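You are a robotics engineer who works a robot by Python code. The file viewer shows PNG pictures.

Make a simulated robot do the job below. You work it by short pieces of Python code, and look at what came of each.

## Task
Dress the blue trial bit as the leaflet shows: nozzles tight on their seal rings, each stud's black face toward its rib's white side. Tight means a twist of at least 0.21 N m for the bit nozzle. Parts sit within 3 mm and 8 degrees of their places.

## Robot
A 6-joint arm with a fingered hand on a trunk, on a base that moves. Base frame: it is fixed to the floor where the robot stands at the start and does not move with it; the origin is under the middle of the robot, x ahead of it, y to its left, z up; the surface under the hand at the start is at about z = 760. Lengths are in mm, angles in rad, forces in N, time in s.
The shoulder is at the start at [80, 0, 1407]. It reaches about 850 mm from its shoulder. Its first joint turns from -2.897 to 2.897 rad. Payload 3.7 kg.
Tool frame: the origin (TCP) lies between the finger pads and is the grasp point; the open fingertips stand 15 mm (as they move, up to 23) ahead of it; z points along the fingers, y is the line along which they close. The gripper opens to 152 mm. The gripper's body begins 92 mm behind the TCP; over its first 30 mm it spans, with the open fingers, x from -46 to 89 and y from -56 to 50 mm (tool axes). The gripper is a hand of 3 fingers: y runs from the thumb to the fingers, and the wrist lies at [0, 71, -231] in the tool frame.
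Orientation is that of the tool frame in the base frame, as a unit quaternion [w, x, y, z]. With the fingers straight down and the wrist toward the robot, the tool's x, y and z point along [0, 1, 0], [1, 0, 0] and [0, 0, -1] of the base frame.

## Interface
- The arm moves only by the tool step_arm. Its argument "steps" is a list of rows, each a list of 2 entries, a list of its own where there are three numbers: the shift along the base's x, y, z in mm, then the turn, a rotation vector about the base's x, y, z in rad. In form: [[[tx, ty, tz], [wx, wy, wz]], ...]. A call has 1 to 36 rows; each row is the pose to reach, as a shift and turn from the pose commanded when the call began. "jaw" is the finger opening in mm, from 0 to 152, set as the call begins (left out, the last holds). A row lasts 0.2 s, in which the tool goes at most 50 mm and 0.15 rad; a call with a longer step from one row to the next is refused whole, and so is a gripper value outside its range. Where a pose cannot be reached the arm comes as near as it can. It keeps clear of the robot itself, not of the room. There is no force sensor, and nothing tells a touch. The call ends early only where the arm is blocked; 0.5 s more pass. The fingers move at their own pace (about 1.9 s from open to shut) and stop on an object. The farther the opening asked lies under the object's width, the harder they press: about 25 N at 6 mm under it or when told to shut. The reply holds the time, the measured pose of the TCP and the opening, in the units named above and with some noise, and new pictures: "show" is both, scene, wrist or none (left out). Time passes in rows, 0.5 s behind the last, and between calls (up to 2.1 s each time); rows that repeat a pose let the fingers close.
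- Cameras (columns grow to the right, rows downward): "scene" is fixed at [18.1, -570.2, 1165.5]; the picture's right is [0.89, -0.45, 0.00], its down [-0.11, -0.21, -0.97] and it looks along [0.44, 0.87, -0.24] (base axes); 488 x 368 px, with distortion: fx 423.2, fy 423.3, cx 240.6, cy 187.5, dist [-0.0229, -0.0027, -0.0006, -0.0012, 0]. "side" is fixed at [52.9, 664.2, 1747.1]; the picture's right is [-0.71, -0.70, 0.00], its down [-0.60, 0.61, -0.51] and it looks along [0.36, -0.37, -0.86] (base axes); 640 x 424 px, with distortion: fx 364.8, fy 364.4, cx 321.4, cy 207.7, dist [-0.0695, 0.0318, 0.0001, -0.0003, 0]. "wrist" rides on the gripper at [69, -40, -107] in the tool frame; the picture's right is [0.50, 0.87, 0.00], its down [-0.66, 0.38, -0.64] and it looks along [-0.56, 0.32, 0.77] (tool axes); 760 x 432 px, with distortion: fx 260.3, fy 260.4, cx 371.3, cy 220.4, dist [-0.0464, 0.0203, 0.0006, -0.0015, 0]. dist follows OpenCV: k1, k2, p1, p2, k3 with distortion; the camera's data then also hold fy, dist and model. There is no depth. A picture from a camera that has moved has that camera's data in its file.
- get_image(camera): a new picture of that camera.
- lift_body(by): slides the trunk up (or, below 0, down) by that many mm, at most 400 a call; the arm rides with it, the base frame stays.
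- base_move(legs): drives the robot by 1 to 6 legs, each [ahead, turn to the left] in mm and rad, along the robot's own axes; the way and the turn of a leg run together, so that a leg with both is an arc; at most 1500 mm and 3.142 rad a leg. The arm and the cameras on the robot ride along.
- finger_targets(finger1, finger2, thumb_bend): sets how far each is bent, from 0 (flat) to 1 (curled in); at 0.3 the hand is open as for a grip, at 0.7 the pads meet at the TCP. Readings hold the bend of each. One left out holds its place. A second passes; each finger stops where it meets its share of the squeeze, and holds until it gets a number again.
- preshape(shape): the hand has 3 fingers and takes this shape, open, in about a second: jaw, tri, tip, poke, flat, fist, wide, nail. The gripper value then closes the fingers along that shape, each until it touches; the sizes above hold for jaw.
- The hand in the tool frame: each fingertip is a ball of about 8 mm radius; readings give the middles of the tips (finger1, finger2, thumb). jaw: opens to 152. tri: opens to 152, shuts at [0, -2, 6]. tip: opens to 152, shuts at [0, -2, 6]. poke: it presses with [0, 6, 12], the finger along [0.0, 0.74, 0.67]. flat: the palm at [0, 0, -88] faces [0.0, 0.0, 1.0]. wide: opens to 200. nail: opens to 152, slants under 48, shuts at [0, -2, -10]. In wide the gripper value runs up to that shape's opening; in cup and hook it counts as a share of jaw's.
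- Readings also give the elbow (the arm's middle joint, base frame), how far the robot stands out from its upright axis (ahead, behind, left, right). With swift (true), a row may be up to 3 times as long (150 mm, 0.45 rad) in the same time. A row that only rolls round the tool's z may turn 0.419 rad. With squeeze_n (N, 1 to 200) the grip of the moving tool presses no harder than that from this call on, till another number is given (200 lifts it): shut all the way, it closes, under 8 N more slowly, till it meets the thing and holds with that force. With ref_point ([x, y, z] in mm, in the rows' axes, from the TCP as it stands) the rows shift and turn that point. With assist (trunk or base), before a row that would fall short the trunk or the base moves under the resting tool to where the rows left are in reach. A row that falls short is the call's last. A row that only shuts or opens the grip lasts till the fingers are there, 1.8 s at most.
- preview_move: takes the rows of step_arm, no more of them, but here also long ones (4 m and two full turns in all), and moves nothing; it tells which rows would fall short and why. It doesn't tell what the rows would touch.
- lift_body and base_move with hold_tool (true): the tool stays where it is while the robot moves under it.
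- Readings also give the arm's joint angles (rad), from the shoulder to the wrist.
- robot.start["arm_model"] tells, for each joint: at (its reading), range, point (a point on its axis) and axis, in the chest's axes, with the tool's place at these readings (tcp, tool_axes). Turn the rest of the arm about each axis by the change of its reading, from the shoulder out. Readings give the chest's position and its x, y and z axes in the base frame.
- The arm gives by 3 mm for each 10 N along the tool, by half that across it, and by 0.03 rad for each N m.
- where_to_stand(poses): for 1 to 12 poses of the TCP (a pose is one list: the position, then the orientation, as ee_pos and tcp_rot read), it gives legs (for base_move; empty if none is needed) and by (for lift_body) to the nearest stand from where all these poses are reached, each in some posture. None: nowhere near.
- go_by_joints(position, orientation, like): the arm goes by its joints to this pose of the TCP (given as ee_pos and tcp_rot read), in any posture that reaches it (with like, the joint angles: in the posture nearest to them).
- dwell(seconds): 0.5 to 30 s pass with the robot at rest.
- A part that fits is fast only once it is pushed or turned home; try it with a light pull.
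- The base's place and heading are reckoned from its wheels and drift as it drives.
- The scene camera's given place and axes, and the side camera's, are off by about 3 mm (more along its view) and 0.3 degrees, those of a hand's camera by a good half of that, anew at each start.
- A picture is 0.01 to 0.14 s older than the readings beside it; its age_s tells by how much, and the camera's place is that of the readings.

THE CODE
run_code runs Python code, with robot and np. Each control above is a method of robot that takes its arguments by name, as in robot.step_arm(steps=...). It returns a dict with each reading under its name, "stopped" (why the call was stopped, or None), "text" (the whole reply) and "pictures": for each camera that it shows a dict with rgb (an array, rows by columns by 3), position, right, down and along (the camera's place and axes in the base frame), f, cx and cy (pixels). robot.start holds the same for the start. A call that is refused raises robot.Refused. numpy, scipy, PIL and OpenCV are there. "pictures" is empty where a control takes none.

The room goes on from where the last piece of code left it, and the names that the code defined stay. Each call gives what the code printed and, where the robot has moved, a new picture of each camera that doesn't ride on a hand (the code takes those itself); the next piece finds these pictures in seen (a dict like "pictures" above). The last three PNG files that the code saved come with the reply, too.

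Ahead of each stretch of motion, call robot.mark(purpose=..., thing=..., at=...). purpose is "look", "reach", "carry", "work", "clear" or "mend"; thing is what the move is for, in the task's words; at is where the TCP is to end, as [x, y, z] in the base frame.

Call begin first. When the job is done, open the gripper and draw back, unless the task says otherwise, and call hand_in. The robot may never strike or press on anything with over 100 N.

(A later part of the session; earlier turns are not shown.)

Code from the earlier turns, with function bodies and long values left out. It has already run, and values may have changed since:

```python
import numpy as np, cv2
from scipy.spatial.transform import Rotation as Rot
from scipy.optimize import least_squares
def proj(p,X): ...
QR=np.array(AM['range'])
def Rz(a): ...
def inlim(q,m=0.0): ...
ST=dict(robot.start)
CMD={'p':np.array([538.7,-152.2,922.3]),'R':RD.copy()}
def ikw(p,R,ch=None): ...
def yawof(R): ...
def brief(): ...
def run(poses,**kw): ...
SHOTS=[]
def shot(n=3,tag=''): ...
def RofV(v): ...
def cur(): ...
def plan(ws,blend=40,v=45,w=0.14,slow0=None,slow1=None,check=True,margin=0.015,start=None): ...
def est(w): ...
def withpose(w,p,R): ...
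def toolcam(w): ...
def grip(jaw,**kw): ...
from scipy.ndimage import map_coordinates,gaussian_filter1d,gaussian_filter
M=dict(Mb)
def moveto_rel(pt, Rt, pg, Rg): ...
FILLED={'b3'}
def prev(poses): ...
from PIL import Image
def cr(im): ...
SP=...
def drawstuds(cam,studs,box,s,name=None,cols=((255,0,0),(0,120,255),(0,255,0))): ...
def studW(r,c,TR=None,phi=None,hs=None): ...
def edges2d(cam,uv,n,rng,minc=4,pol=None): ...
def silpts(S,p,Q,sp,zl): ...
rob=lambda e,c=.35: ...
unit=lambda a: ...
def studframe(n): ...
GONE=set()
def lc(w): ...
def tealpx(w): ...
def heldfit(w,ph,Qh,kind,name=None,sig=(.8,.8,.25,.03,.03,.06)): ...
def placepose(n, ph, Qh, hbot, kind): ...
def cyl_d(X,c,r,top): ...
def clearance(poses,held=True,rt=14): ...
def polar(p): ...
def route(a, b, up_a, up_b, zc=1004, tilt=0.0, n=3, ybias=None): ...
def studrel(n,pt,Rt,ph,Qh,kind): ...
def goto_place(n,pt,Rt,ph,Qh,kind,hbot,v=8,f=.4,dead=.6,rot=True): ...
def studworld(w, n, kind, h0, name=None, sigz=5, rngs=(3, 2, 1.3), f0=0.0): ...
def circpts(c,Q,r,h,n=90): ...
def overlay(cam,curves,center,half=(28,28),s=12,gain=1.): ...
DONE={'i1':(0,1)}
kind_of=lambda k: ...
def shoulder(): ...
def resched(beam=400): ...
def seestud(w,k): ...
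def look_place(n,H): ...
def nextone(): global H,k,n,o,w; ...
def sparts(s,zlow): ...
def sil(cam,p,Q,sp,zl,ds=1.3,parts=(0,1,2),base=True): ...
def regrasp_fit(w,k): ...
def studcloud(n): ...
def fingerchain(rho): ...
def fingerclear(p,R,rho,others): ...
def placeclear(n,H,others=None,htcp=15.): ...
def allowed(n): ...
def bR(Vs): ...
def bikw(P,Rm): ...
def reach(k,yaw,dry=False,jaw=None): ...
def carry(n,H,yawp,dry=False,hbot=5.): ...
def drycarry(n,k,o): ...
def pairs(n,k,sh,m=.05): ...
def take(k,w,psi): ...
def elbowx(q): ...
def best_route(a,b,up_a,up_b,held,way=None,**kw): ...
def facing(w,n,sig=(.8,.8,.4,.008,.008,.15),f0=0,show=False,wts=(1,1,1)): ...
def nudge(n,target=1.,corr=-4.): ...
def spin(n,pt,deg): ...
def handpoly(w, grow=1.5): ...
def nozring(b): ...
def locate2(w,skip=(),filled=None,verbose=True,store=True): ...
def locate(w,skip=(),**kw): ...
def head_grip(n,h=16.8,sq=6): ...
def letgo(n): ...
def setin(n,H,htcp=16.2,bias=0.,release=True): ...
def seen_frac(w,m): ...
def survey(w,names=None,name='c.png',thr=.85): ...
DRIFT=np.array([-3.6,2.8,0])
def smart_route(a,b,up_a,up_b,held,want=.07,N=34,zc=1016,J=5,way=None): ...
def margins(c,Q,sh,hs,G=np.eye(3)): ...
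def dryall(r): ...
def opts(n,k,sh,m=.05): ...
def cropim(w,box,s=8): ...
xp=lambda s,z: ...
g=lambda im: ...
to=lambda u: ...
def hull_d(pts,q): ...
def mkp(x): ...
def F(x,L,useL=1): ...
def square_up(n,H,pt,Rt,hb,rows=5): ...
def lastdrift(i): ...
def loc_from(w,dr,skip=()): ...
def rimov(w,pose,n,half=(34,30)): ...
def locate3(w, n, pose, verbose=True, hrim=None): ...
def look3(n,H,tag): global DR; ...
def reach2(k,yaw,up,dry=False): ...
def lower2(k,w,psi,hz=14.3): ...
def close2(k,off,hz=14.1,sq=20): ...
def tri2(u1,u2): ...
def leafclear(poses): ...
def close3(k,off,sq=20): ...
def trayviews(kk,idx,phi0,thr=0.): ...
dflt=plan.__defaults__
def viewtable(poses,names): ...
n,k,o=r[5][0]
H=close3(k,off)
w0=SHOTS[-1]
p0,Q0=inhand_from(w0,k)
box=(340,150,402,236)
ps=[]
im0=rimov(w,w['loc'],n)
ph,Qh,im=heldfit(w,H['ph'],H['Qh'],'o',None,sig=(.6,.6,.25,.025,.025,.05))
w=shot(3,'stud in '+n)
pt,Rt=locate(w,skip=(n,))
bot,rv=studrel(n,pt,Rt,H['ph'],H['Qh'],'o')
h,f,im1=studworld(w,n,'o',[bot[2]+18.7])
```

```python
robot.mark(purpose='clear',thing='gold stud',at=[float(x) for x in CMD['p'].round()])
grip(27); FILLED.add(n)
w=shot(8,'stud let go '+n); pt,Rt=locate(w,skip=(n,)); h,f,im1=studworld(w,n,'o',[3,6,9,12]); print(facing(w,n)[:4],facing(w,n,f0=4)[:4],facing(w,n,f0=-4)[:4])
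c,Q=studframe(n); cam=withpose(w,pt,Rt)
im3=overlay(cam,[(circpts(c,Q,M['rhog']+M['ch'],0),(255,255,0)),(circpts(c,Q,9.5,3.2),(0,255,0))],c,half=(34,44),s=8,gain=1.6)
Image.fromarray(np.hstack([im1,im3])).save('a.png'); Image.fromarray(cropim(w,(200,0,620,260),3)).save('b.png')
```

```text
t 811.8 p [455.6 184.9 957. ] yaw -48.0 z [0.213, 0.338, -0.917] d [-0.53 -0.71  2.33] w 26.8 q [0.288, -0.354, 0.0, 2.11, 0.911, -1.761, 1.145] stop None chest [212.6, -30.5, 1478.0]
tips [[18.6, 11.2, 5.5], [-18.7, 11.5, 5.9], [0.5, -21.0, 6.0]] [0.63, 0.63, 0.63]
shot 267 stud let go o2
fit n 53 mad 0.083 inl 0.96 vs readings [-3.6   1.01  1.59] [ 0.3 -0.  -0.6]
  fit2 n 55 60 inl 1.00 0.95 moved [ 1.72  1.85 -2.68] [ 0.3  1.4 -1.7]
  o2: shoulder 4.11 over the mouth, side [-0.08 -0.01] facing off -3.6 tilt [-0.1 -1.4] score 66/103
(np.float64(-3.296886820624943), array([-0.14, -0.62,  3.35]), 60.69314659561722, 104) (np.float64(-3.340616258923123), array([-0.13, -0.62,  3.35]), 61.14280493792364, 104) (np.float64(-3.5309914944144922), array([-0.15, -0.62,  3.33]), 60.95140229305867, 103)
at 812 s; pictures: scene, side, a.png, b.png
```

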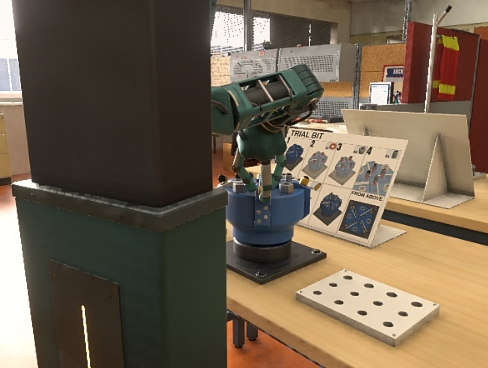

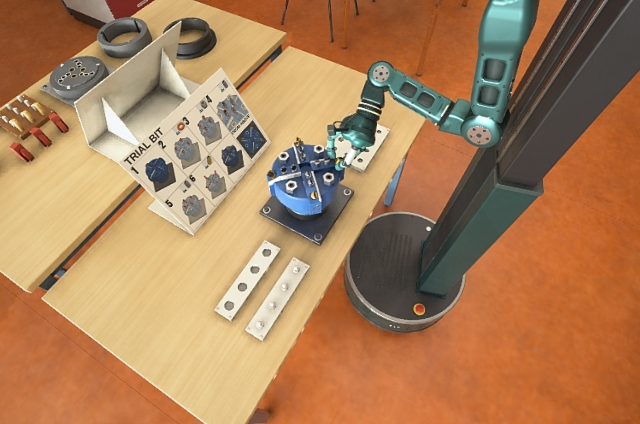

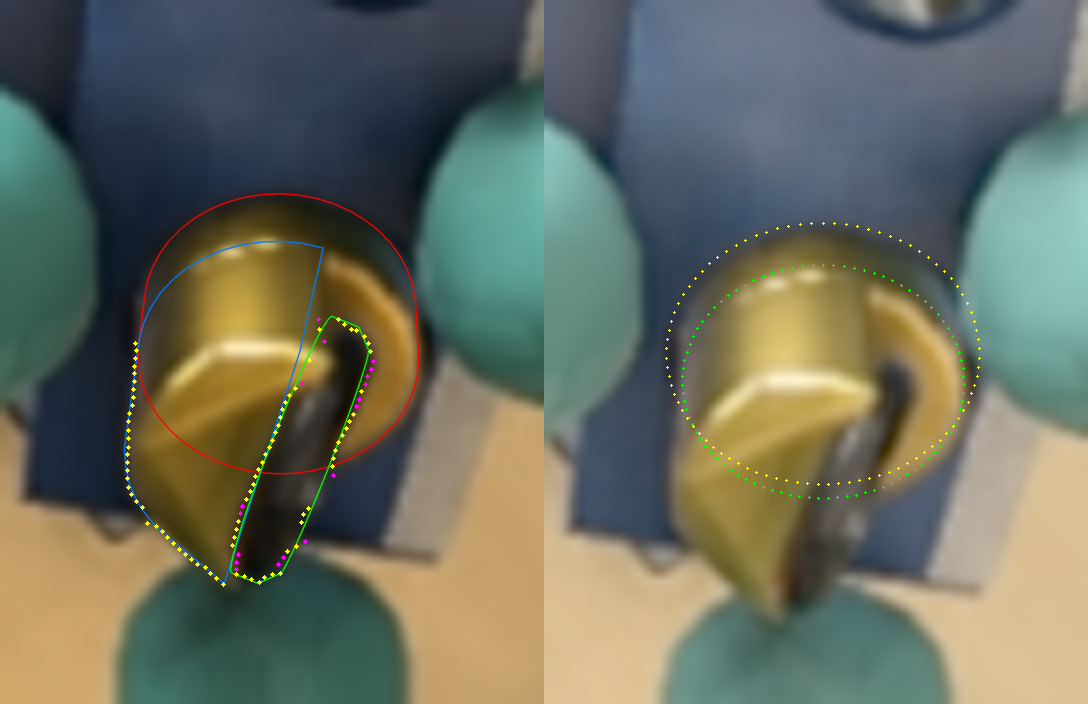

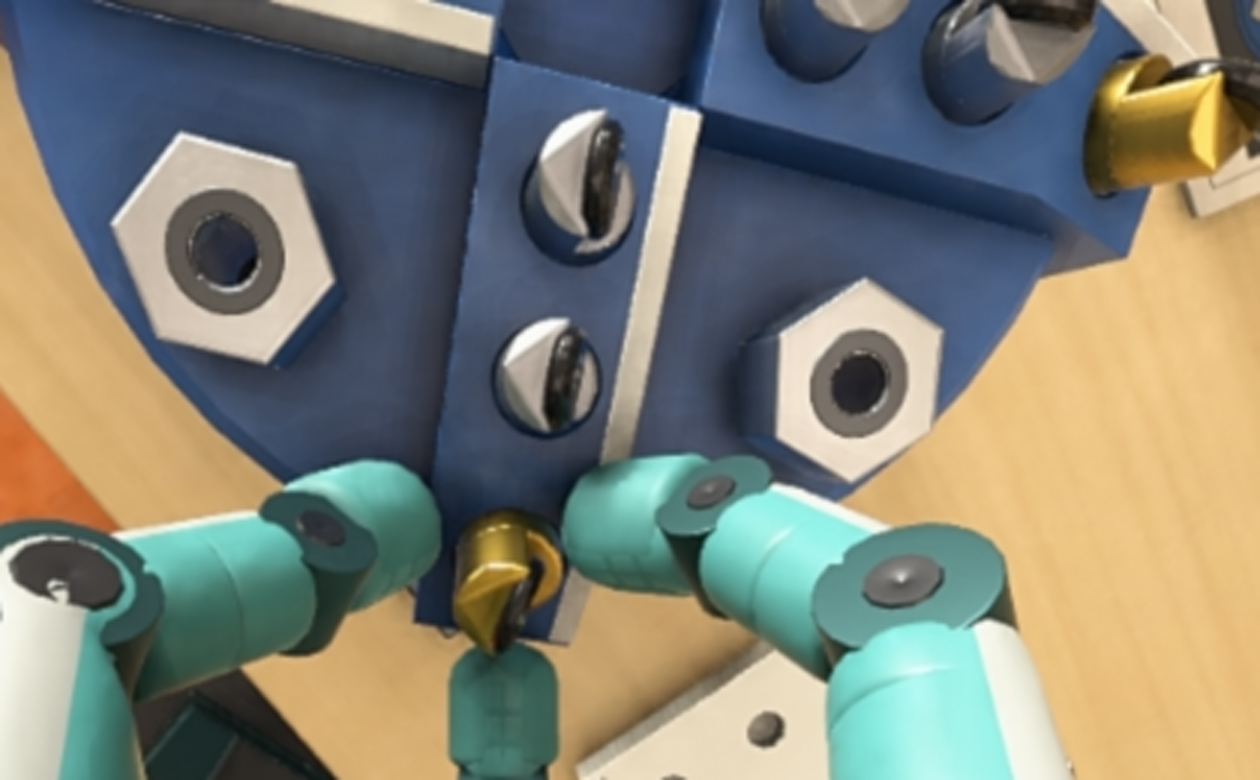

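```python
DONE[n]=H['k']; GONE.add(k); DR=lastdrift(len(SHOTS)-1)
tc=toolcam(w); print(proj(tc,np.array([[73,42,6],[-73,42,6],[0,-84,6.]])).round())
z=studframe(n)[1][:,2]; a=cur(); print(a)
Xs=np.array([studframe(m)[0]+studframe(m)[1][:,2]*13 for m in sorted(DONE)]); best=[]
for dx in range(0,121,20):
  for dy in range(0,161,20):
    for dz in (130,150,170):
      for ft in (1,.7,.4):
        b=a.copy(); b[:3]+=[dx,dy,dz]; b[4:]*=ft; R=RofV(b); q=ikw(b[:3],R)
        if q is None or not inlim(q,.06) or elbowx(q[None])[0]<5: continue
        u=proj(withpose(w,b[:3]+DR[0],R),Xs)
        if u[:,1].min()>35 and u[:,1].max()<275 and u[:,0].min()>235 and u[:,0].max()<510: best.append((np.linalg.norm([dx,dy,dz])+60*(1-ft),dx,dy,dz,ft,u.min(0).round(),u.max(0).round(),elbowx(q[None])[0].round()))
best.sort(key=lambda x:x[0])
for x in best[:12]: print(x)
```

```text
[[535. 117.]
 [369. 291.]
 [198. 117.]]
[456.13 185.61 954.67 -49.44   0.35  -0.22]
(np.float64(148.66068747318505), 40, 60, 130, 1, array([254.,  35.]), array([452., 240.]), np.float64(101.0))
(np.float64(152.64337522473747), 0, 80, 130, 1, array([303.,  43.]), array([492., 243.]), np.float64(78.0))
(np.float64(153.94804318340653), 20, 80, 130, 1, array([284.,  51.]), array([475., 250.]), np.float64(94.0))
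(np.float64(157.797338380595), 40, 80, 130, 1, array([264.,  59.]), array([457., 256.]), np.float64(110.0))
(np.float64(164.01219466856725), 0, 100, 130, 1, array([312.,  67.]), array([496., 259.]), np.float64(90.0))
(np.float64(164.01219466856725), 60, 80, 130, 1, array([244.,  67.]), array([439., 263.]), np.float64(126.0))
(np.float64(165.22711641858305), 20, 100, 130, 1, array([293.,  74.]), array([479., 265.]), np.float64(105.0))
(np.float64(168.81943016134133), 40, 100, 130, 1, array([274.,  82.]), array([461., 271.]), np.float64(120.0))
(np.float64(170.0), 0, 80, 150, 1, array([307.,  51.]), array([483., 236.]), np.float64(93.0))
(np.float64(171.1724276862369), 20, 80, 150, 1, array([288.,  58.]), array([466., 243.]), np.float64(109.0))
(np.float64(174.64249196572982), 40, 80, 150, 1, array([270.,  65.]), array([449., 249.]), np.float64(124.0))
(np.float64(176.91806012954132), 0, 120, 130, 1, array([321.,  89.]), array([500., 273.]), np.float64(102.0))
at 812 s; pictures: none, as the robot has not moved
```

```python
b=a.copy(); b[:3]+=[20,80,150]; m1=a.copy(); m1[:3]+=z*16; m2=a.copy(); m2[:3]+=z*20+[0,3,18]
p1,_=plan([m1,m2],blend=6,v=14); p2,_=plan([b],v=30,slow1=(20,14),start=m2)
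print(prev(p1+p2),elbowx(np.array([ikw(*x) for x in p1+p2])).round(),[fingerclear(p+DR[0],R,21,list(DONE))[0] for p,R in p1], clearance(p1+p2,False,21)[:,0].round())
assert prev(p1+p2).startswith('every row')
robot.mark(purpose='clear',thing='trial bit',at=[float(x) for x in b[:3].round()])
run(p1); cur(); brief()
run(p2+[p2[-1]]*2,jaw=152); cur(); brief()
wf=shot(10,'final'); Image.fromarray(np.clip(wf['rgb'],0,255).astype(np.uint8)).save('a.png'); Image.fromarray(cropim(wf,(250,15,510,285),5)).save('b.png')
```

```text
every row is in reach [ -3.  -5.  -4.  -3.  -3.   1.  11.  28.  50.  73.  90. 103. 109.] [3.6, 5.0, 8.9, 12.9, 14.8] [-13.  -4.  -1.   6.   9.  16.  31.  46.  67.  87. 100. 110. 115.]
t 813.3 p [452.1 179.7 992.1] yaw -47.9 z [0.213, 0.338, -0.917] d [ 0.29 -1.65  1.3 ] w 27.5 q [0.304, -0.356, 0.0, 2.25, 0.939, -1.857, 1.248] stop None chest [212.6, -30.6, 1478.0]
t 815.3 p [ 474.2  265.3 1107.2] yaw -47.9 z [0.213, 0.338, -0.917] d [-1.93 -0.31  2.53] w 151.5 q [-0.037, -0.012, 0.0, 2.44, 0.949, -1.937, 1.878] stop None chest [212.6, -30.5, 1478.0]
shot 268 final
at 815 s; pictures: scene, side, a.png, b.png
```

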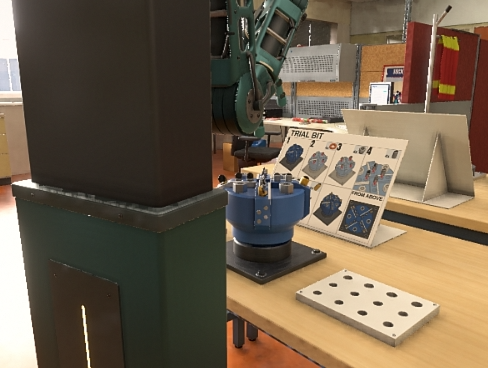

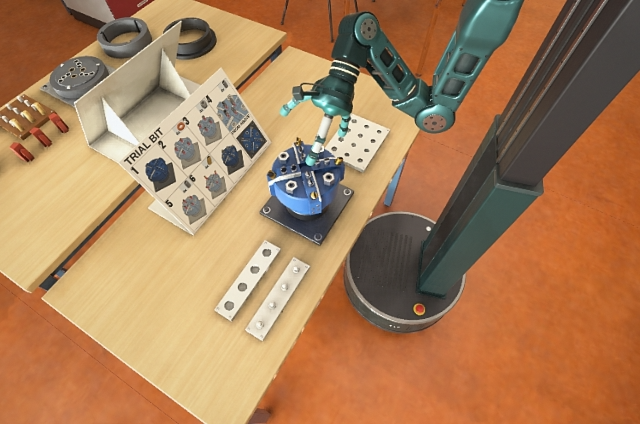

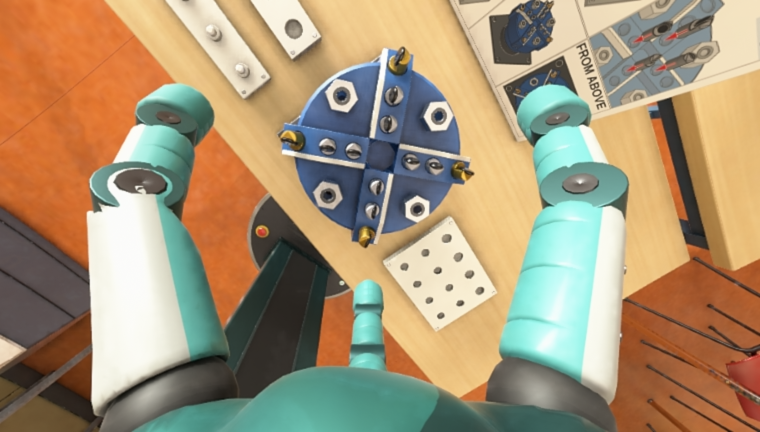

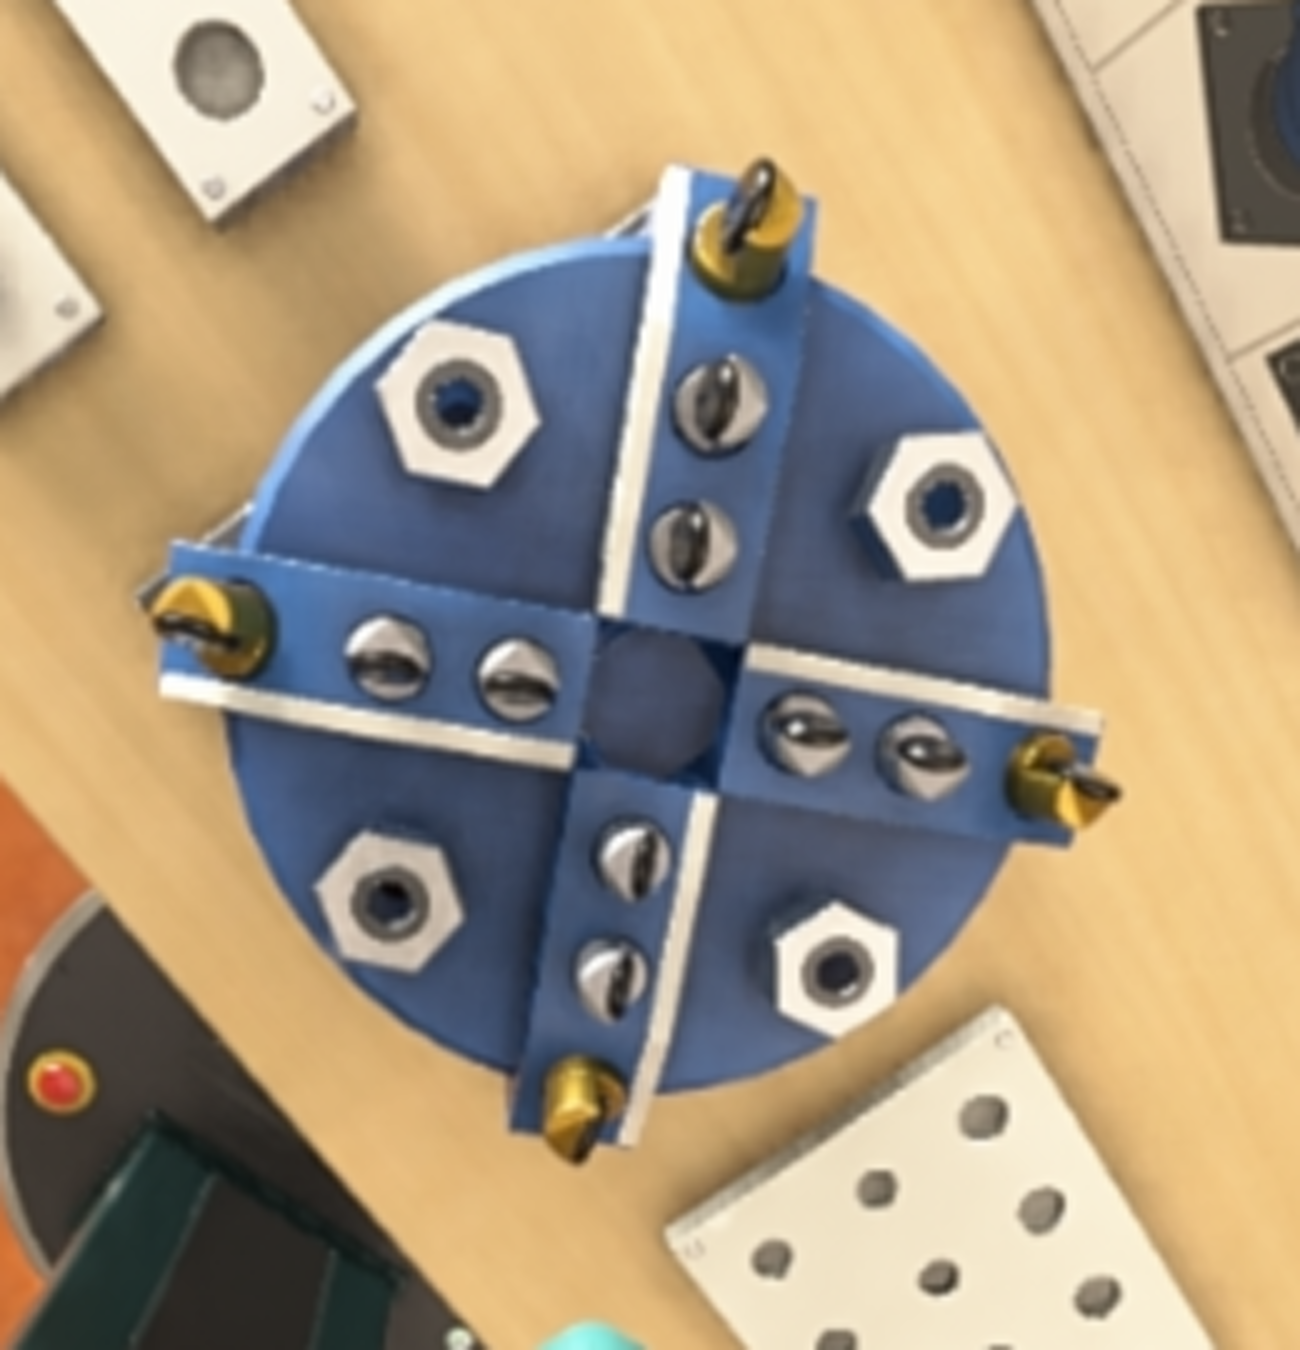

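```python
_hp=handpoly; handpoly=lambda w_:np.zeros((432,760),bool)
pe,Re=est(wf); wf['mask']=np.zeros((432,760),bool); wf['loc']=(pe+DR[0],DR[1]@Re)
locate(wf,pose=wf['loc']); ims=[]; cam=withpose(wf,*wf['loc'])
for m in [g_+str(j) for g_ in 'imo' for j in range(4)]:
    fs=[facing(wf,m,f0=f0) for f0 in (-5,0,5)]; c,Q=studframe(m); v=Q.T@(cam['position']-c)
    print(m,'facing',[round(f[0],1) for f in fs],'pos',fs[1][1],'az %.0f zen %.0f'%(np.degrees(np.arctan2(v[1],v[0])),np.degrees(np.arctan2(np.hypot(*v[:2]),v[2]))))
    kind='o' if m[0]=='o' else 'g'; st_=(c+Q[:,2]*3.2,Q,SP[kind],-3.2); u=proj(cam,c+Q[:,2]*10); bx=(int(u[0])-17,int(u[1])-17,int(u[0])+17,int(u[1])+17)
    im=drawstuds(cam,[st_],bx,11); cv2.putText(im,m,(6,26),0,.9,(255,255,255),2); ims.append(im)
Image.fromarray(np.vstack([np.hstack(ims[i:i+4]) for i in (0,4,8)])).save('a.png')
handpoly=_hp
```

```text
fit n 221 mad 0.100 inl 1.00 vs readings [ 0.95 -0.93 -0.99] [-0.4 -0.2  0.1]
  fit2 n 220 160 inl 1.00 0.95 moved [-0.14  0.37  1.66] [-0.9  0.3 -1.2]
i0 facing [np.float64(2.1), np.float64(3.0), np.float64(3.8)] pos [ 0.25 -0.09  3.16] az 30 zen 9
i1 facing [np.float64(1.5), np.float64(2.7), np.float64(4.0)] pos [-0.16 -0.07  3.18] az -137 zen 3
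i2 facing [np.float64(0.7), np.float64(1.9), np.float64(3.3)] pos [-0.27  0.45  3.15] az 133 zen 12
i3 facing [np.float64(2.3), np.float64(2.4), np.float64(3.2)] pos [-0.06 -0.19  3.19] az 82 zen 14
m0 facing [np.float64(0.9), np.float64(1.4), np.float64(1.9)] pos [-0.08 -0.35  3.21] az 52 zen 13
m1 facing [np.float64(1.2), np.float64(2.1), np.float64(2.8)] pos [ 0.12 -0.08  3.18] az 118 zen 4
m2 facing [np.float64(-1.0), np.float64(0.2), np.float64(0.6)] pos [-0.43  0.25  3.15] az 120 zen 16
m3 facing [np.float64(2.9), np.float64(2.9), np.float64(4.2)] pos [-0.41 -0.14  3.18] az 84 zen 19
o0 facing [np.float64(-7.0), np.float64(-6.7), np.float64(-6.4)] pos [-0.07 -0.44  3.27] az 79 zen 41
o1 facing [np.float64(1.6), np.float64(2.4), np.float64(3.0)] pos [ 0.24 -0.75  3.31] az 93 zen 35
o2 facing [np.float64(-8.3), np.float64(-0.3), np.float64(0.5)] pos [ 0.04 -0.51  3.33] az 101 zen 44
o3 facing [np.float64(-6.3), np.float64(-5.9), np.float64(-5.1)] pos [-0.51 -0.19  3.24] az 88 zen 49
at 815 s; pictures: a.png
```

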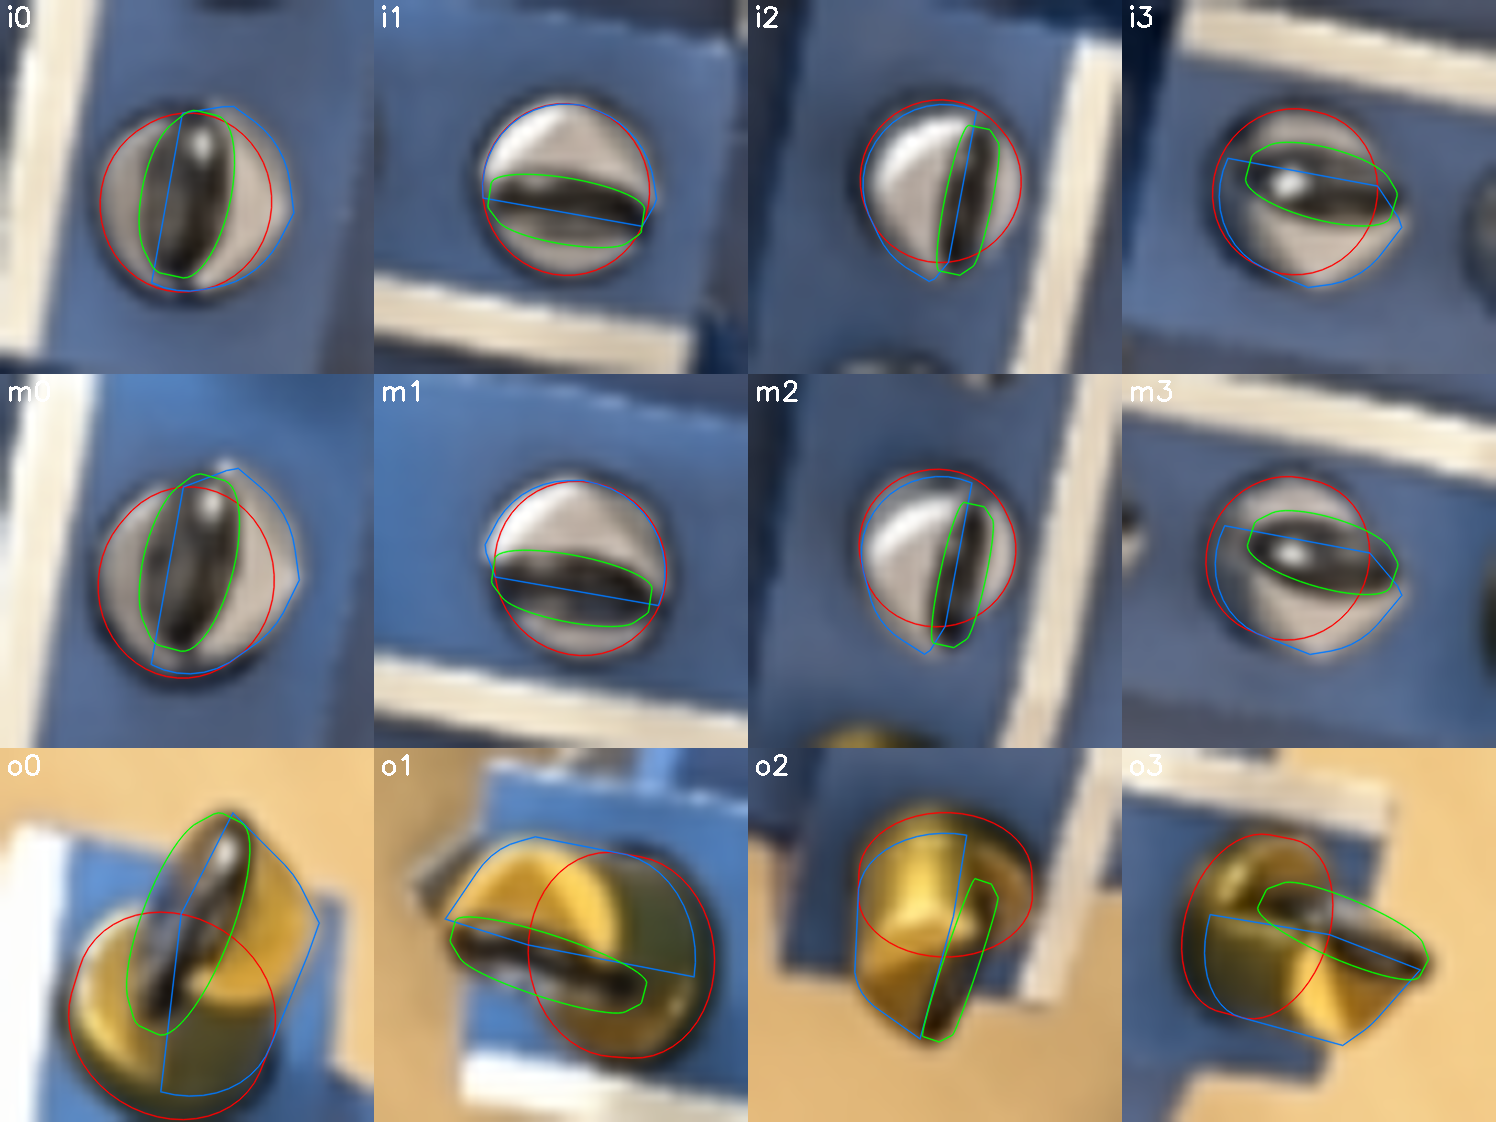

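```python
def facet(cam,p,Q,z=12.7,half=13,s=15,slope=-.06):
    t=np.arange(-half*s,half*s+1)/s; X,Y=np.meshgrid(t,-t); P=np.c_[X.ravel(),Y.ravel(),z+slope*(X.ravel()+4)]
    uv=proj(cam,p+P@Q.T); im=np.stack([map_coordinates(cam['rgb'][...,ch].astype(float),[uv[:,1],uv[:,0]],order=3) for ch in range(3)],-1).reshape(*X.shape,3)
    return np.clip(im,0,255)
def stw(i,m):
    s=SHOTS[i]; c,Q=studframe(m); return withpose(s,*s['loc']),c+Q[:,2]*3.2,Q
def stt(i,kk,phi):
    p,Q,_,_=studW(*kk,phi=phi); return lc(SHOTS[i]),p,Q
CASES={'t253':stt(253,(2,0),174.2),'t252':stt(252,(2,0),174.2),'t236':stt(236,(2,0),174.2),'t262':stt(262,(2,3),219.1),'t221':stt(221,(2,3),219.1),'t221b':stt(221,(2,1),194.3),'o0 259':stw(259,'o0'),'o0 268':stw(268,'o0'),'o2 267':stw(267,'o2'),'o1 243':stw(243,'o1'),'o3 267':stw(267,'o3'),'o3 268':stw(268,'o3')}
ims=[]
for nm,cs in CASES.items():
    im=g(facet(*cs)).copy(); h_=im.shape[0]//2
    cv2.line(im,(0,h_),(2*h_,h_),(0,255,255),1); cv2.line(im,(h_,0),(h_,2*h_),(0,255,255),1); cv2.putText(im,nm,(6,24),0,.8,(255,255,255),2); ims.append(im)
Image.fromarray(np.vstack([np.hstack(ims[i:i+4]) for i in (0,4,8)])).save('a.png')
```

```text
at 815 s; pictures: a.png
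```

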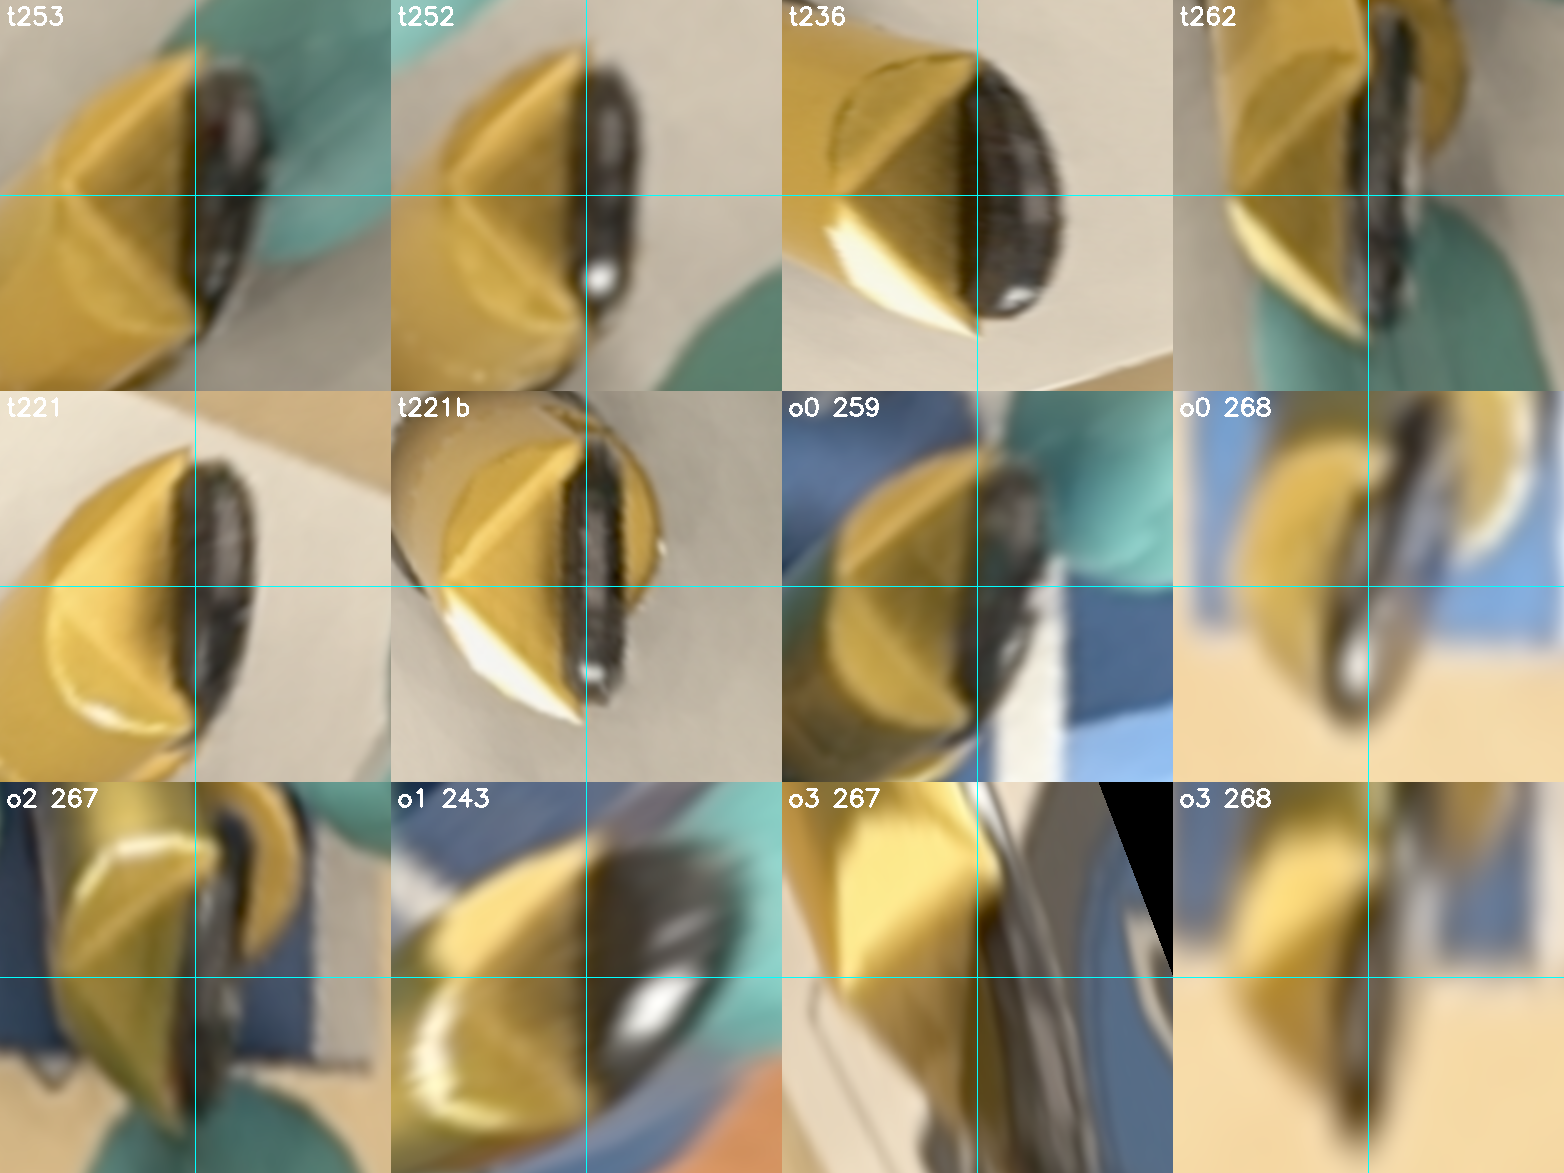

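```python
def junction(cs,s=15,half=13,yr=5.,**kw):
    im=facet(*cs,s=s,half=half,**kw); I=gaussian_filter(im[...,0]-im[...,2]*.8,1.5); h_=half*s; ys=np.arange(-yr,yr+.01,.25); xs=[]
    for y in ys:
        row=I[int(round(h_-y*s))]; a_,b_=int(h_-3.2*s),int(h_+1.5*s); d=-np.gradient(row)[a_:b_]; j=d.argmax(); lo,hi=max(0,j-9),min(len(d),j+10); ww=np.maximum(d[lo:hi]-.5*d[j],0)
        xs.append(((np.arange(lo,hi)*ww).sum()/ww.sum()+a_-h_)/s)
    xs=np.array(xs); r_=least_squares(lambda c:xs-c[0]-c[1]*ys,[-1,0],loss='soft_l1',f_scale=.06); return -np.degrees(np.arctan(r_.x[1])),r_.x[0],np.std(r_.fun)
def line_edge(cs,P0,P1,sign,s=15,half=13,rg=1.6):
    im=facet(*cs,s=s,half=half); I=gaussian_filter(im[...,:2].mean(2),1.5); h_=half*s; P0,P1=np.array(P0,float),np.array(P1,float); t=unit(P1-P0); nn=np.array([-t[1],t[0]]); L_=np.linalg.norm(P1-P0); us=np.linspace(0,L_,25); o_=np.linspace(-rg,rg,65); ds=[]
    for u in us:
        X=P0+t*u+o_[:,None]*nn; pr=map_coordinates(I,[h_-X[:,1]*s,h_+X[:,0]*s],order=1); d=sign*np.gradient(pr); j=d.argmax(); lo,hi=max(0,j-10),min(len(d),j+11); ww=np.maximum(d[lo:hi]-.5*d[j],0); ds.append((o_[lo:hi]*ww).sum()/max(ww.sum(),1e-9))
    r_=least_squares(lambda c:np.array(ds)-c[0]-c[1]*us,[0,0],loss='soft_l1',f_scale=.06); return np.degrees(np.arctan2(t[1],t[0])+np.arctan(r_.x[1])),np.std(r_.fun)
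C2=dict(CASES); C2.update({'t254':stt(254,(2,0),174.2),'t237':stt(237,(2,0),174.2),'t261':stt(261,(2,3),219.1),'t222':stt(222,(2,3),219.1),'t235':stt(235,(2,1),194.3),'t236c':stt(236,(2,2),204.3)})
for nm in sorted(C2):
    cs=C2[nm]; j=junction(cs); ab=line_edge(cs,(-7,1.5),(-2.3,6),1); ac=line_edge(cs,(-7,-1.5),(-2.3,-6),-1)
    print('%-7s junction %.1f x %.2f sd %.2f | AB %.1f (%.2f) AC %.1f (%.2f) mean %.1f'%(nm,*j,*ab,*ac,(ab[0]+ac[0])/2))
```

```text
o0 259  junction -8.7 x -0.98 sd 0.17 | AB 38.2 (0.03) AC -49.9 (0.65) mean -5.9
o0 268  junction -8.0 x -2.48 sd 0.22 | AB 38.1 (0.71) AC -28.1 (1.09) mean 5.0
o1 243  junction 1.7 x -0.69 sd 0.16 | AB 45.9 (0.05) AC -40.1 (0.50) mean 2.9
o2 267  junction -6.9 x -1.22 sd 0.04 | AB 40.4 (0.04) AC -44.7 (0.35) mean -2.1
o3 267  junction 10.5 x 0.52 sd 0.70 | AB 30.0 (0.37) AC -45.1 (0.57) mean -7.5
o3 268  junction -8.9 x -2.10 sd 0.17 | AB 34.0 (0.15) AC -43.8 (0.01) mean -4.9
t221    junction 0.7 x -1.64 sd 0.17 | AB 45.8 (0.38) AC -33.4 (0.64) mean 6.2
t221b   junction -0.1 x -1.73 sd 0.05 | AB 43.0 (0.61) AC -44.9 (0.01) mean -0.9
t222    junction 0.8 x -1.71 sd 0.06 | AB 45.0 (0.11) AC -47.4 (0.61) mean -1.2
t235    junction -1.2 x -1.24 sd 0.10 | AB 45.7 (0.05) AC -45.9 (0.02) mean -0.1
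t236    junction 0.4 x -1.30 sd 0.36 | AB 44.7 (0.04) AC -43.5 (0.03) mean 0.6
t236c   junction 0.9 x -1.28 sd 0.10 | AB 44.5 (0.41) AC -45.7 (0.40) mean -0.6
t237    junction 0.4 x -1.31 sd 0.36 | AB 44.4 (0.04) AC -43.1 (0.03) mean 0.6
t252    junction -1.4 x -1.32 sd 0.06 | AB 48.1 (0.54) AC -36.6 (0.26) mean 5.8
t253    junction -2.5 x -0.97 sd 0.12 | AB 44.4 (0.03) AC -42.2 (0.09) mean 1.1
t254    junction -2.2 x -1.89 sd 0.06 | AB 43.9 (0.53) AC -47.7 (0.38) mean -1.9
t261    junction -2.6 x -1.77 sd 0.08 | AB 44.3 (0.48) AC -45.7 (0.03) mean -0.7
t262    junction -1.0 x -1.57 sd 0.04 | AB 44.6 (0.52) AC -45.3 (0.01) mean -0.4
at 815 s; pictures: none, as the robot has not moved
```

```python
def sth(i,m,h):
    s=SHOTS[i]; c,Q=studframe(m); return withpose(s,*s['loc']),c+Q[:,2]*h,Q
C3={'t262':stt(262,(2,3),219.1),'t263':stt(263,(2,3),219.1),'o2 266':sth(266,'o2',11.4),'o2 267':stw(267,'o2'),'t253':stt(253,(2,0),174.2),'t254':stt(254,(2,0),174.2),'o0 258':sth(258,'o0',12.2),'o0 259':stw(259,'o0')}
ims=[]
for nm,cs in C3.items():
    e=cs[2].T@(cs[0]['position']-cs[1]); j=junction(cs); j2=junction(cs,yr=3.5); ab=line_edge(cs,(-7,1.5),(-2.3,6),1); ab2=line_edge(cs,(-7.3,1.2),(-2.3,5.6),1,rg=1.); ac=line_edge(cs,(-7,-1.5),(-2.3,-6),-1,rg=1.)
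    print('%-7s az %.0f junction %.1f (%.2f) %.1f (%.2f) | AB %.1f (%.2f) %.1f (%.2f) AC %.1f (%.2f)'%(nm,np.degrees(np.arctan2(e[1],e[0])),j[0],j[2],j2[0],j2[2],*ab,*ab2,*ac))
    im=g(facet(*cs,half=11,s=18)).copy(); h_=im.shape[0]//2
    for x in (-9,-1,): cv2.line(im,(h_+18*x,0),(h_+18*x,2*h_),(0,255,255),1)
    cv2.line(im,(0,h_),(2*h_,h_),(0,255,255),1); cv2.putText(im,nm,(6,24),0,.8,(255,255,255),2); ims.append(im)
Image.fromarray(np.vstack([np.hstack(ims[i:i+4]) for i in (0,4)])).save('a.png')
```

```text
t262    az 102 junction -1.0 (0.04) -0.4 (0.03) | AB 44.6 (0.52) 45.2 (0.30) AC -45.1 (0.01)
t263    az 102 junction -2.2 (0.07) -1.1 (0.06) | AB 45.3 (0.50) 43.9 (0.05) AC -45.9 (0.02)
o2 266  az 101 junction -3.2 (0.06) -4.2 (0.04) | AB 46.9 (0.07) 46.7 (0.09) AC -31.6 (0.31)
o2 267  az 101 junction -6.9 (0.04) -7.4 (0.03) | AB 40.4 (0.04) 40.4 (0.05) AC -45.1 (0.17)
t253    az -141 junction -2.5 (0.12) -1.8 (0.08) | AB 44.4 (0.03) 44.0 (0.03) AC -42.0 (0.07)
t254    az -141 junction -2.2 (0.06) -2.9 (0.05) | AB 43.9 (0.53) 41.7 (0.42) AC -47.6 (0.34)
o0 258  az -143 junction -2.1 (0.13) -2.5 (0.13) | AB 43.6 (0.02) 43.9 (0.03) AC -45.8 (0.21)
o0 259  az -143 junction -8.7 (0.17) -10.5 (0.12) | AB 38.2 (0.03) 38.4 (0.04) AC -50.7 (0.49)
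at 815 s; pictures: a.png
```

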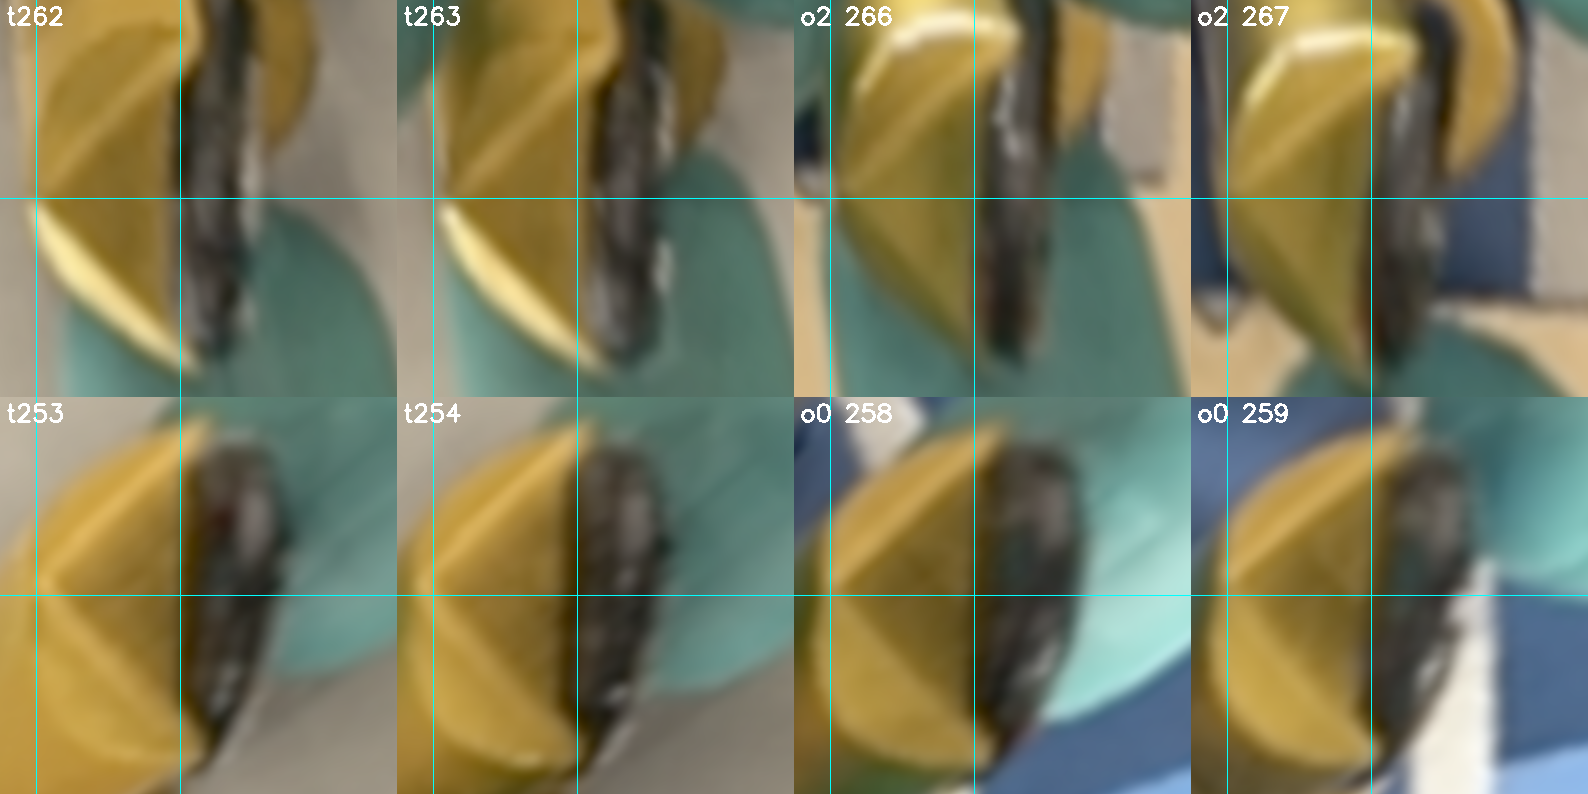

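```python
def headpose(m,psi,h=17.3,f=0.):
    c,Q=studframe(m); a_=np.radians(270-psi); x=np.array([np.cos(a_),-np.sin(a_),0]); Qh=np.c_[x,np.cross([0,0,-1.],x),[0,0,-1.]]
    return c+Q[:,2]*h,Q@Rz(np.radians(f))@Qh.T
print(np.degrees(Rot.from_matrix(headpose('o2',340)[1]@SHOTS[267]['loc'][1].T).as_rotvec()).round(1))
for m in ('o2','o0','o3'):
    for psi in list(range(0,360,20))+[50,70,170,190,290,310]:
        p,R=headpose(m,psi); q=ikw(p-DRIFT,R)
        if q is None or not inlim(q,.0): continue
        mg=np.minimum(q-QR[:,0],QR[:,1]-q)[[0,1,3,4,5,6]].min(); oth=[x for x in DONE if x!=m]
        print(m,psi,'*' if abs((psi%120)-60)<=10 else ' ','yaw %.0f'%yawof(R),'margin %.2f'%mg,'elbow %.0f'%elbowx(q[None])[0],'q6 %.2f'%q[6],[fingerclear(p,R,rho,oth)[0] for rho in (12,16,21)])
```

```text
[ 1.8  0.1 -1. ]
o2 0   yaw -31 margin 0.07 elbow 14 q6 0.91 [10.0, 8.1, 6.2]
o2 140   yaw 112 margin 0.15 elbow 10 q6 -0.96 [6.6, 4.0, 1.0]
o2 160   yaw 131 margin 0.36 elbow -6 q6 -1.16 [6.2, 3.4, 0.2]
o2 180 * yaw 149 margin 0.36 elbow -24 q6 -1.35 [9.4, 7.5, 5.4]
o2 200   yaw 168 margin 0.36 elbow -45 q6 -1.58 [13.9, 12.8, 12.2]
o2 220   yaw -173 margin 0.37 elbow -68 q6 -1.93 [14.1, 13.2, 12.9]
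o2 240   yaw -153 margin 0.24 elbow -88 q6 -2.76 [10.0, 8.1, 6.2]
o2 260   yaw -132 margin 0.40 elbow -87 q6 2.35 [6.6, 4.0, 1.0]
o2 280   yaw -110 margin 0.42 elbow -68 q6 1.83 [6.2, 3.4, 0.2]
o2 300 * yaw -88 margin 0.44 elbow -45 q6 1.55 [9.4, 7.5, 5.4]
o2 320   yaw -68 margin 0.45 elbow -23 q6 1.33 [13.9, 12.8, 12.2]
o2 340   yaw -49 margin 0.25 elbow -3 q6 1.12 [14.1, 13.2, 12.9]
o2 170 * yaw 140 margin 0.36 elbow -15 q6 -1.26 [7.4, 5.2, 2.5]
o2 190 * yaw 158 margin 0.36 elbow -34 q6 -1.46 [11.6, 10.2, 8.9]
o2 290 * yaw -99 margin 0.43 elbow -56 q6 1.68 [7.4, 5.2, 2.5]
o2 310 * yaw -78 margin 0.45 elbow -34 q6 1.43 [11.6, 10.2, 8.9]
o0 20   yaw 168 margin 0.43 elbow 305 q6 -2.01 [6.6, 4.0, 1.0]
o0 40   yaw -173 margin 0.50 elbow 284 q6 -2.38 [6.2, 3.4, 0.2]
o0 60 * yaw -153 margin 0.26 elbow 274 q6 -2.74 [9.4, 7.5, 5.4]
o0 100   yaw -110 margin 0.17 elbow 280 q6 2.83 [14.1, 13.2, 12.9]
o0 120   yaw -88 margin 0.52 elbow 295 q6 2.48 [10.0, 8.1, 6.2]
o0 140   yaw -68 margin 0.43 elbow 318 q6 2.14 [6.6, 4.0, 1.0]
o0 160   yaw -49 margin 0.28 elbow 363 q6 1.71 [6.2, 3.4, 0.2]
o0 50 * yaw -164 margin 0.44 elbow 278 q6 -2.56 [7.4, 5.2, 2.5]
o0 70 * yaw -143 margin 0.08 elbow 273 q6 -2.92 [11.6, 10.2, 8.9]
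o3 60 * yaw 117 margin 0.05 elbow 241 q6 -1.72 [11.2, 9.3, 7.1]
o3 80   yaw 138 margin 0.21 elbow 218 q6 -2.00 [15.8, 14.7, 13.9]
o3 100   yaw 160 margin 0.38 elbow 198 q6 -2.29 [16.0, 15.0, 14.5]
o3 120   yaw -178 margin 0.39 elbow 182 q6 -2.61 [11.9, 9.9, 7.8]
o3 140   yaw -158 margin 0.04 elbow 174 q6 -2.97 [8.4, 5.8, 2.7]
o3 160   yaw -139 margin 0.06 elbow 174 q6 2.94 [8.1, 5.3, 1.9]
o3 180 * yaw -121 margin 0.43 elbow 183 q6 2.57 [11.2, 9.3, 7.1]
o3 200   yaw -102 margin 0.40 elbow 200 q6 2.22 [15.8, 14.7, 13.9]
o3 220   yaw -83 margin 0.24 elbow 221 q6 1.90 [16.0, 15.0, 14.5]
o3 240   yaw -63 margin 0.07 elbow 246 q6 1.58 [11.9, 9.9, 7.8]
o3 70 * yaw 127 margin 0.13 elbow 229 q6 -1.86 [13.5, 12.0, 10.5]
o3 170 * yaw -130 margin 0.25 elbow 178 q6 2.75 [9.3, 7.0, 4.3]
o3 190 * yaw -112 margin 0.48 elbow 191 q6 2.39 [13.5, 12.0, 10.5]
at 815 s; pictures: none, as the robot has not moved
```

```python
def joint(cams,p,Q,kind='o',f0=0,sig=(.6,.6,.4,.02,.02,.15),sv=.25):
    sp=SP[kind]; N_=len(cams); sg=np.r_[sig,[sv]*(3*N_)]; x=np.zeros(6+3*N_); x[5]=np.radians(f0); tls=[tealpx(c) for c in cams]; cams=[{**{a_:b_ for a_,b_ in c.items() if a_!='spl'},'mask':None} for c in cams]
    mk=lambda x,i:(p+Q@(x[:3]+x[6+3*i:9+3*i]),Q@Rot.from_rotvec(x[3:6]).as_matrix(),sp,-3.2)
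    for rg in (2.2,1.6,1.2,1.2):
        D_=[]
        for i,cam in enumerate(cams):
            S=sil(cam,*mk(x,i),base=False,ds=1.,parts=(1,2)); ok,pt=edges2d(cam,proj(cam,silpts(S,*mk(x,i))),S[3],rg,pol=(S[4]==2)*1.)
            at=lambda u:tls[i][np.clip(np.round(u[:,1]).astype(int),0,431),np.clip(np.round(u[:,0]).astype(int),0,759)]
            ok&=~(at(pt-1.6*S[3])&(S[4]<2)); D_.append(([a_[ok] for a_ in S],pt[ok]))
        E=lambda y:np.concatenate([((proj(cam,silpts(S,*mk(y*sg,i)))-pt)*S[3]).sum(1) for i,(cam,(S,pt)) in enumerate(zip(cams,D_))])
        r_=least_squares(lambda y:np.r_[rob(E(y),.45),y*.7],x/sg); x=r_.x*sg
    return x[:3].round(2),np.degrees(x[3:6]).round(1),int(np.exp(-(E(r_.x)/.5)**2).sum())
for m,idx in (('o3',(251,256,259,260,264,267,268)),('o3',(251,260)),('o3',(260,)),('o0',(259,268)),('o2',(267,268)),('o1',(243,260,268))):
    c,Q=studframe(m); cams=[withpose(SHOTS[i],*SHOTS[i]['loc']) for i in idx]
    print(m,idx,[joint(cams,c+Q[:,2]*3.2,Q,f0=f0) for f0 in (-2,-7)])
for kk,ph_,idx in (((2,1),194.3,(244,245,206,221)),((2,2),204.3,(185,186)),((2,0),174.2,(244,)),((2,0),174.2,(253,185))):
    p,Q,_,_=studW(*kk,phi=ph_); print('tray',kk,joint([lc(SHOTS[i]) for i in idx],p,Q))
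ims=[]
for nm,cs in {'o3 260':stw(260,'o3'),'t185':stt(185,(2,2),204.3),'o3 251':stw(251,'o3'),'t245':stt(245,(2,1),194.3)}.items():
    im=g(facet(*cs,half=14,s=14)).copy(); h_=im.shape[0]//2
    cv2.line(im,(0,h_),(2*h_,h_),(0,255,255),1); cv2.line(im,(h_,0),(h_,2*h_),(0,255,255),1); cv2.putText(im,nm,(6,24),0,.8,(255,255,255),2); ims.append(im)
Image.fromarray(np.hstack(ims)).save('a.png')
```

```text
o3 (251, 256, 259, 260, 264, 267, 268) [(array([-0.17, -0.48,  0.23]), array([ 0.3,  0.3, -4.4]), 580), (array([-0.17, -0.48,  0.23]), array([ 0.3,  0.3, -4.4]), 581)]
o3 (251, 260) [(array([-0.17, -0.43,  0.22]), array([ 0.4,  0.6, -3.9]), 204), (array([-0.17, -0.43,  0.22]), array([ 0.4,  0.6, -3.9]), 204)]
o3 (260,) [(array([-0.09, -0.31,  0.1 ]), array([ 0.4,  0.5, -4.8]), 106), (array([-0.09, -0.3 ,  0.1 ]), array([ 0.5,  0.5, -4.8]), 105)]
o0 (259, 268) [(array([-0.17, -0.15,  0.14]), array([ 0.6, -0.2, -5. ]), 111), (array([-0.17, -0.14,  0.14]), array([ 0.6, -0.2, -4.9]), 111)]
o2 (267, 268) [(array([ 0.16, -0.47,  0.3 ]), array([-0.3, -2.1, -4.3]), 105), (array([-0.21, -0.47,  0.02]), array([  0.7,   0.7, -11.2]), 107)]
o1 (243, 260, 268) [(array([ 0.24, -0.5 ,  0.27]), array([ 0. , -0.3, -0.1]), 140), (array([ 0.23, -0.5 ,  0.27]), array([-0. , -0.3, -0.1]), 141)]
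tray (2, 1) (array([-0.04,  0.4 , -0.15]), array([ 0.8, -0.1,  0.5]), 465)
tray (2, 2) (array([ 0.  ,  0.12, -0.08]), array([ 0.2,  0.2, -0.3]), 328)
tray (2, 0) (array([-0.1 , -0.1 , -0.11]), array([-0.1,  0.1, -0.8]), 119)
tray (2, 0) (array([ 0.13,  0.03, -0.09]), array([-0.5, -1.2, -1.7]), 114)
at 815 s; pictures: a.png
```

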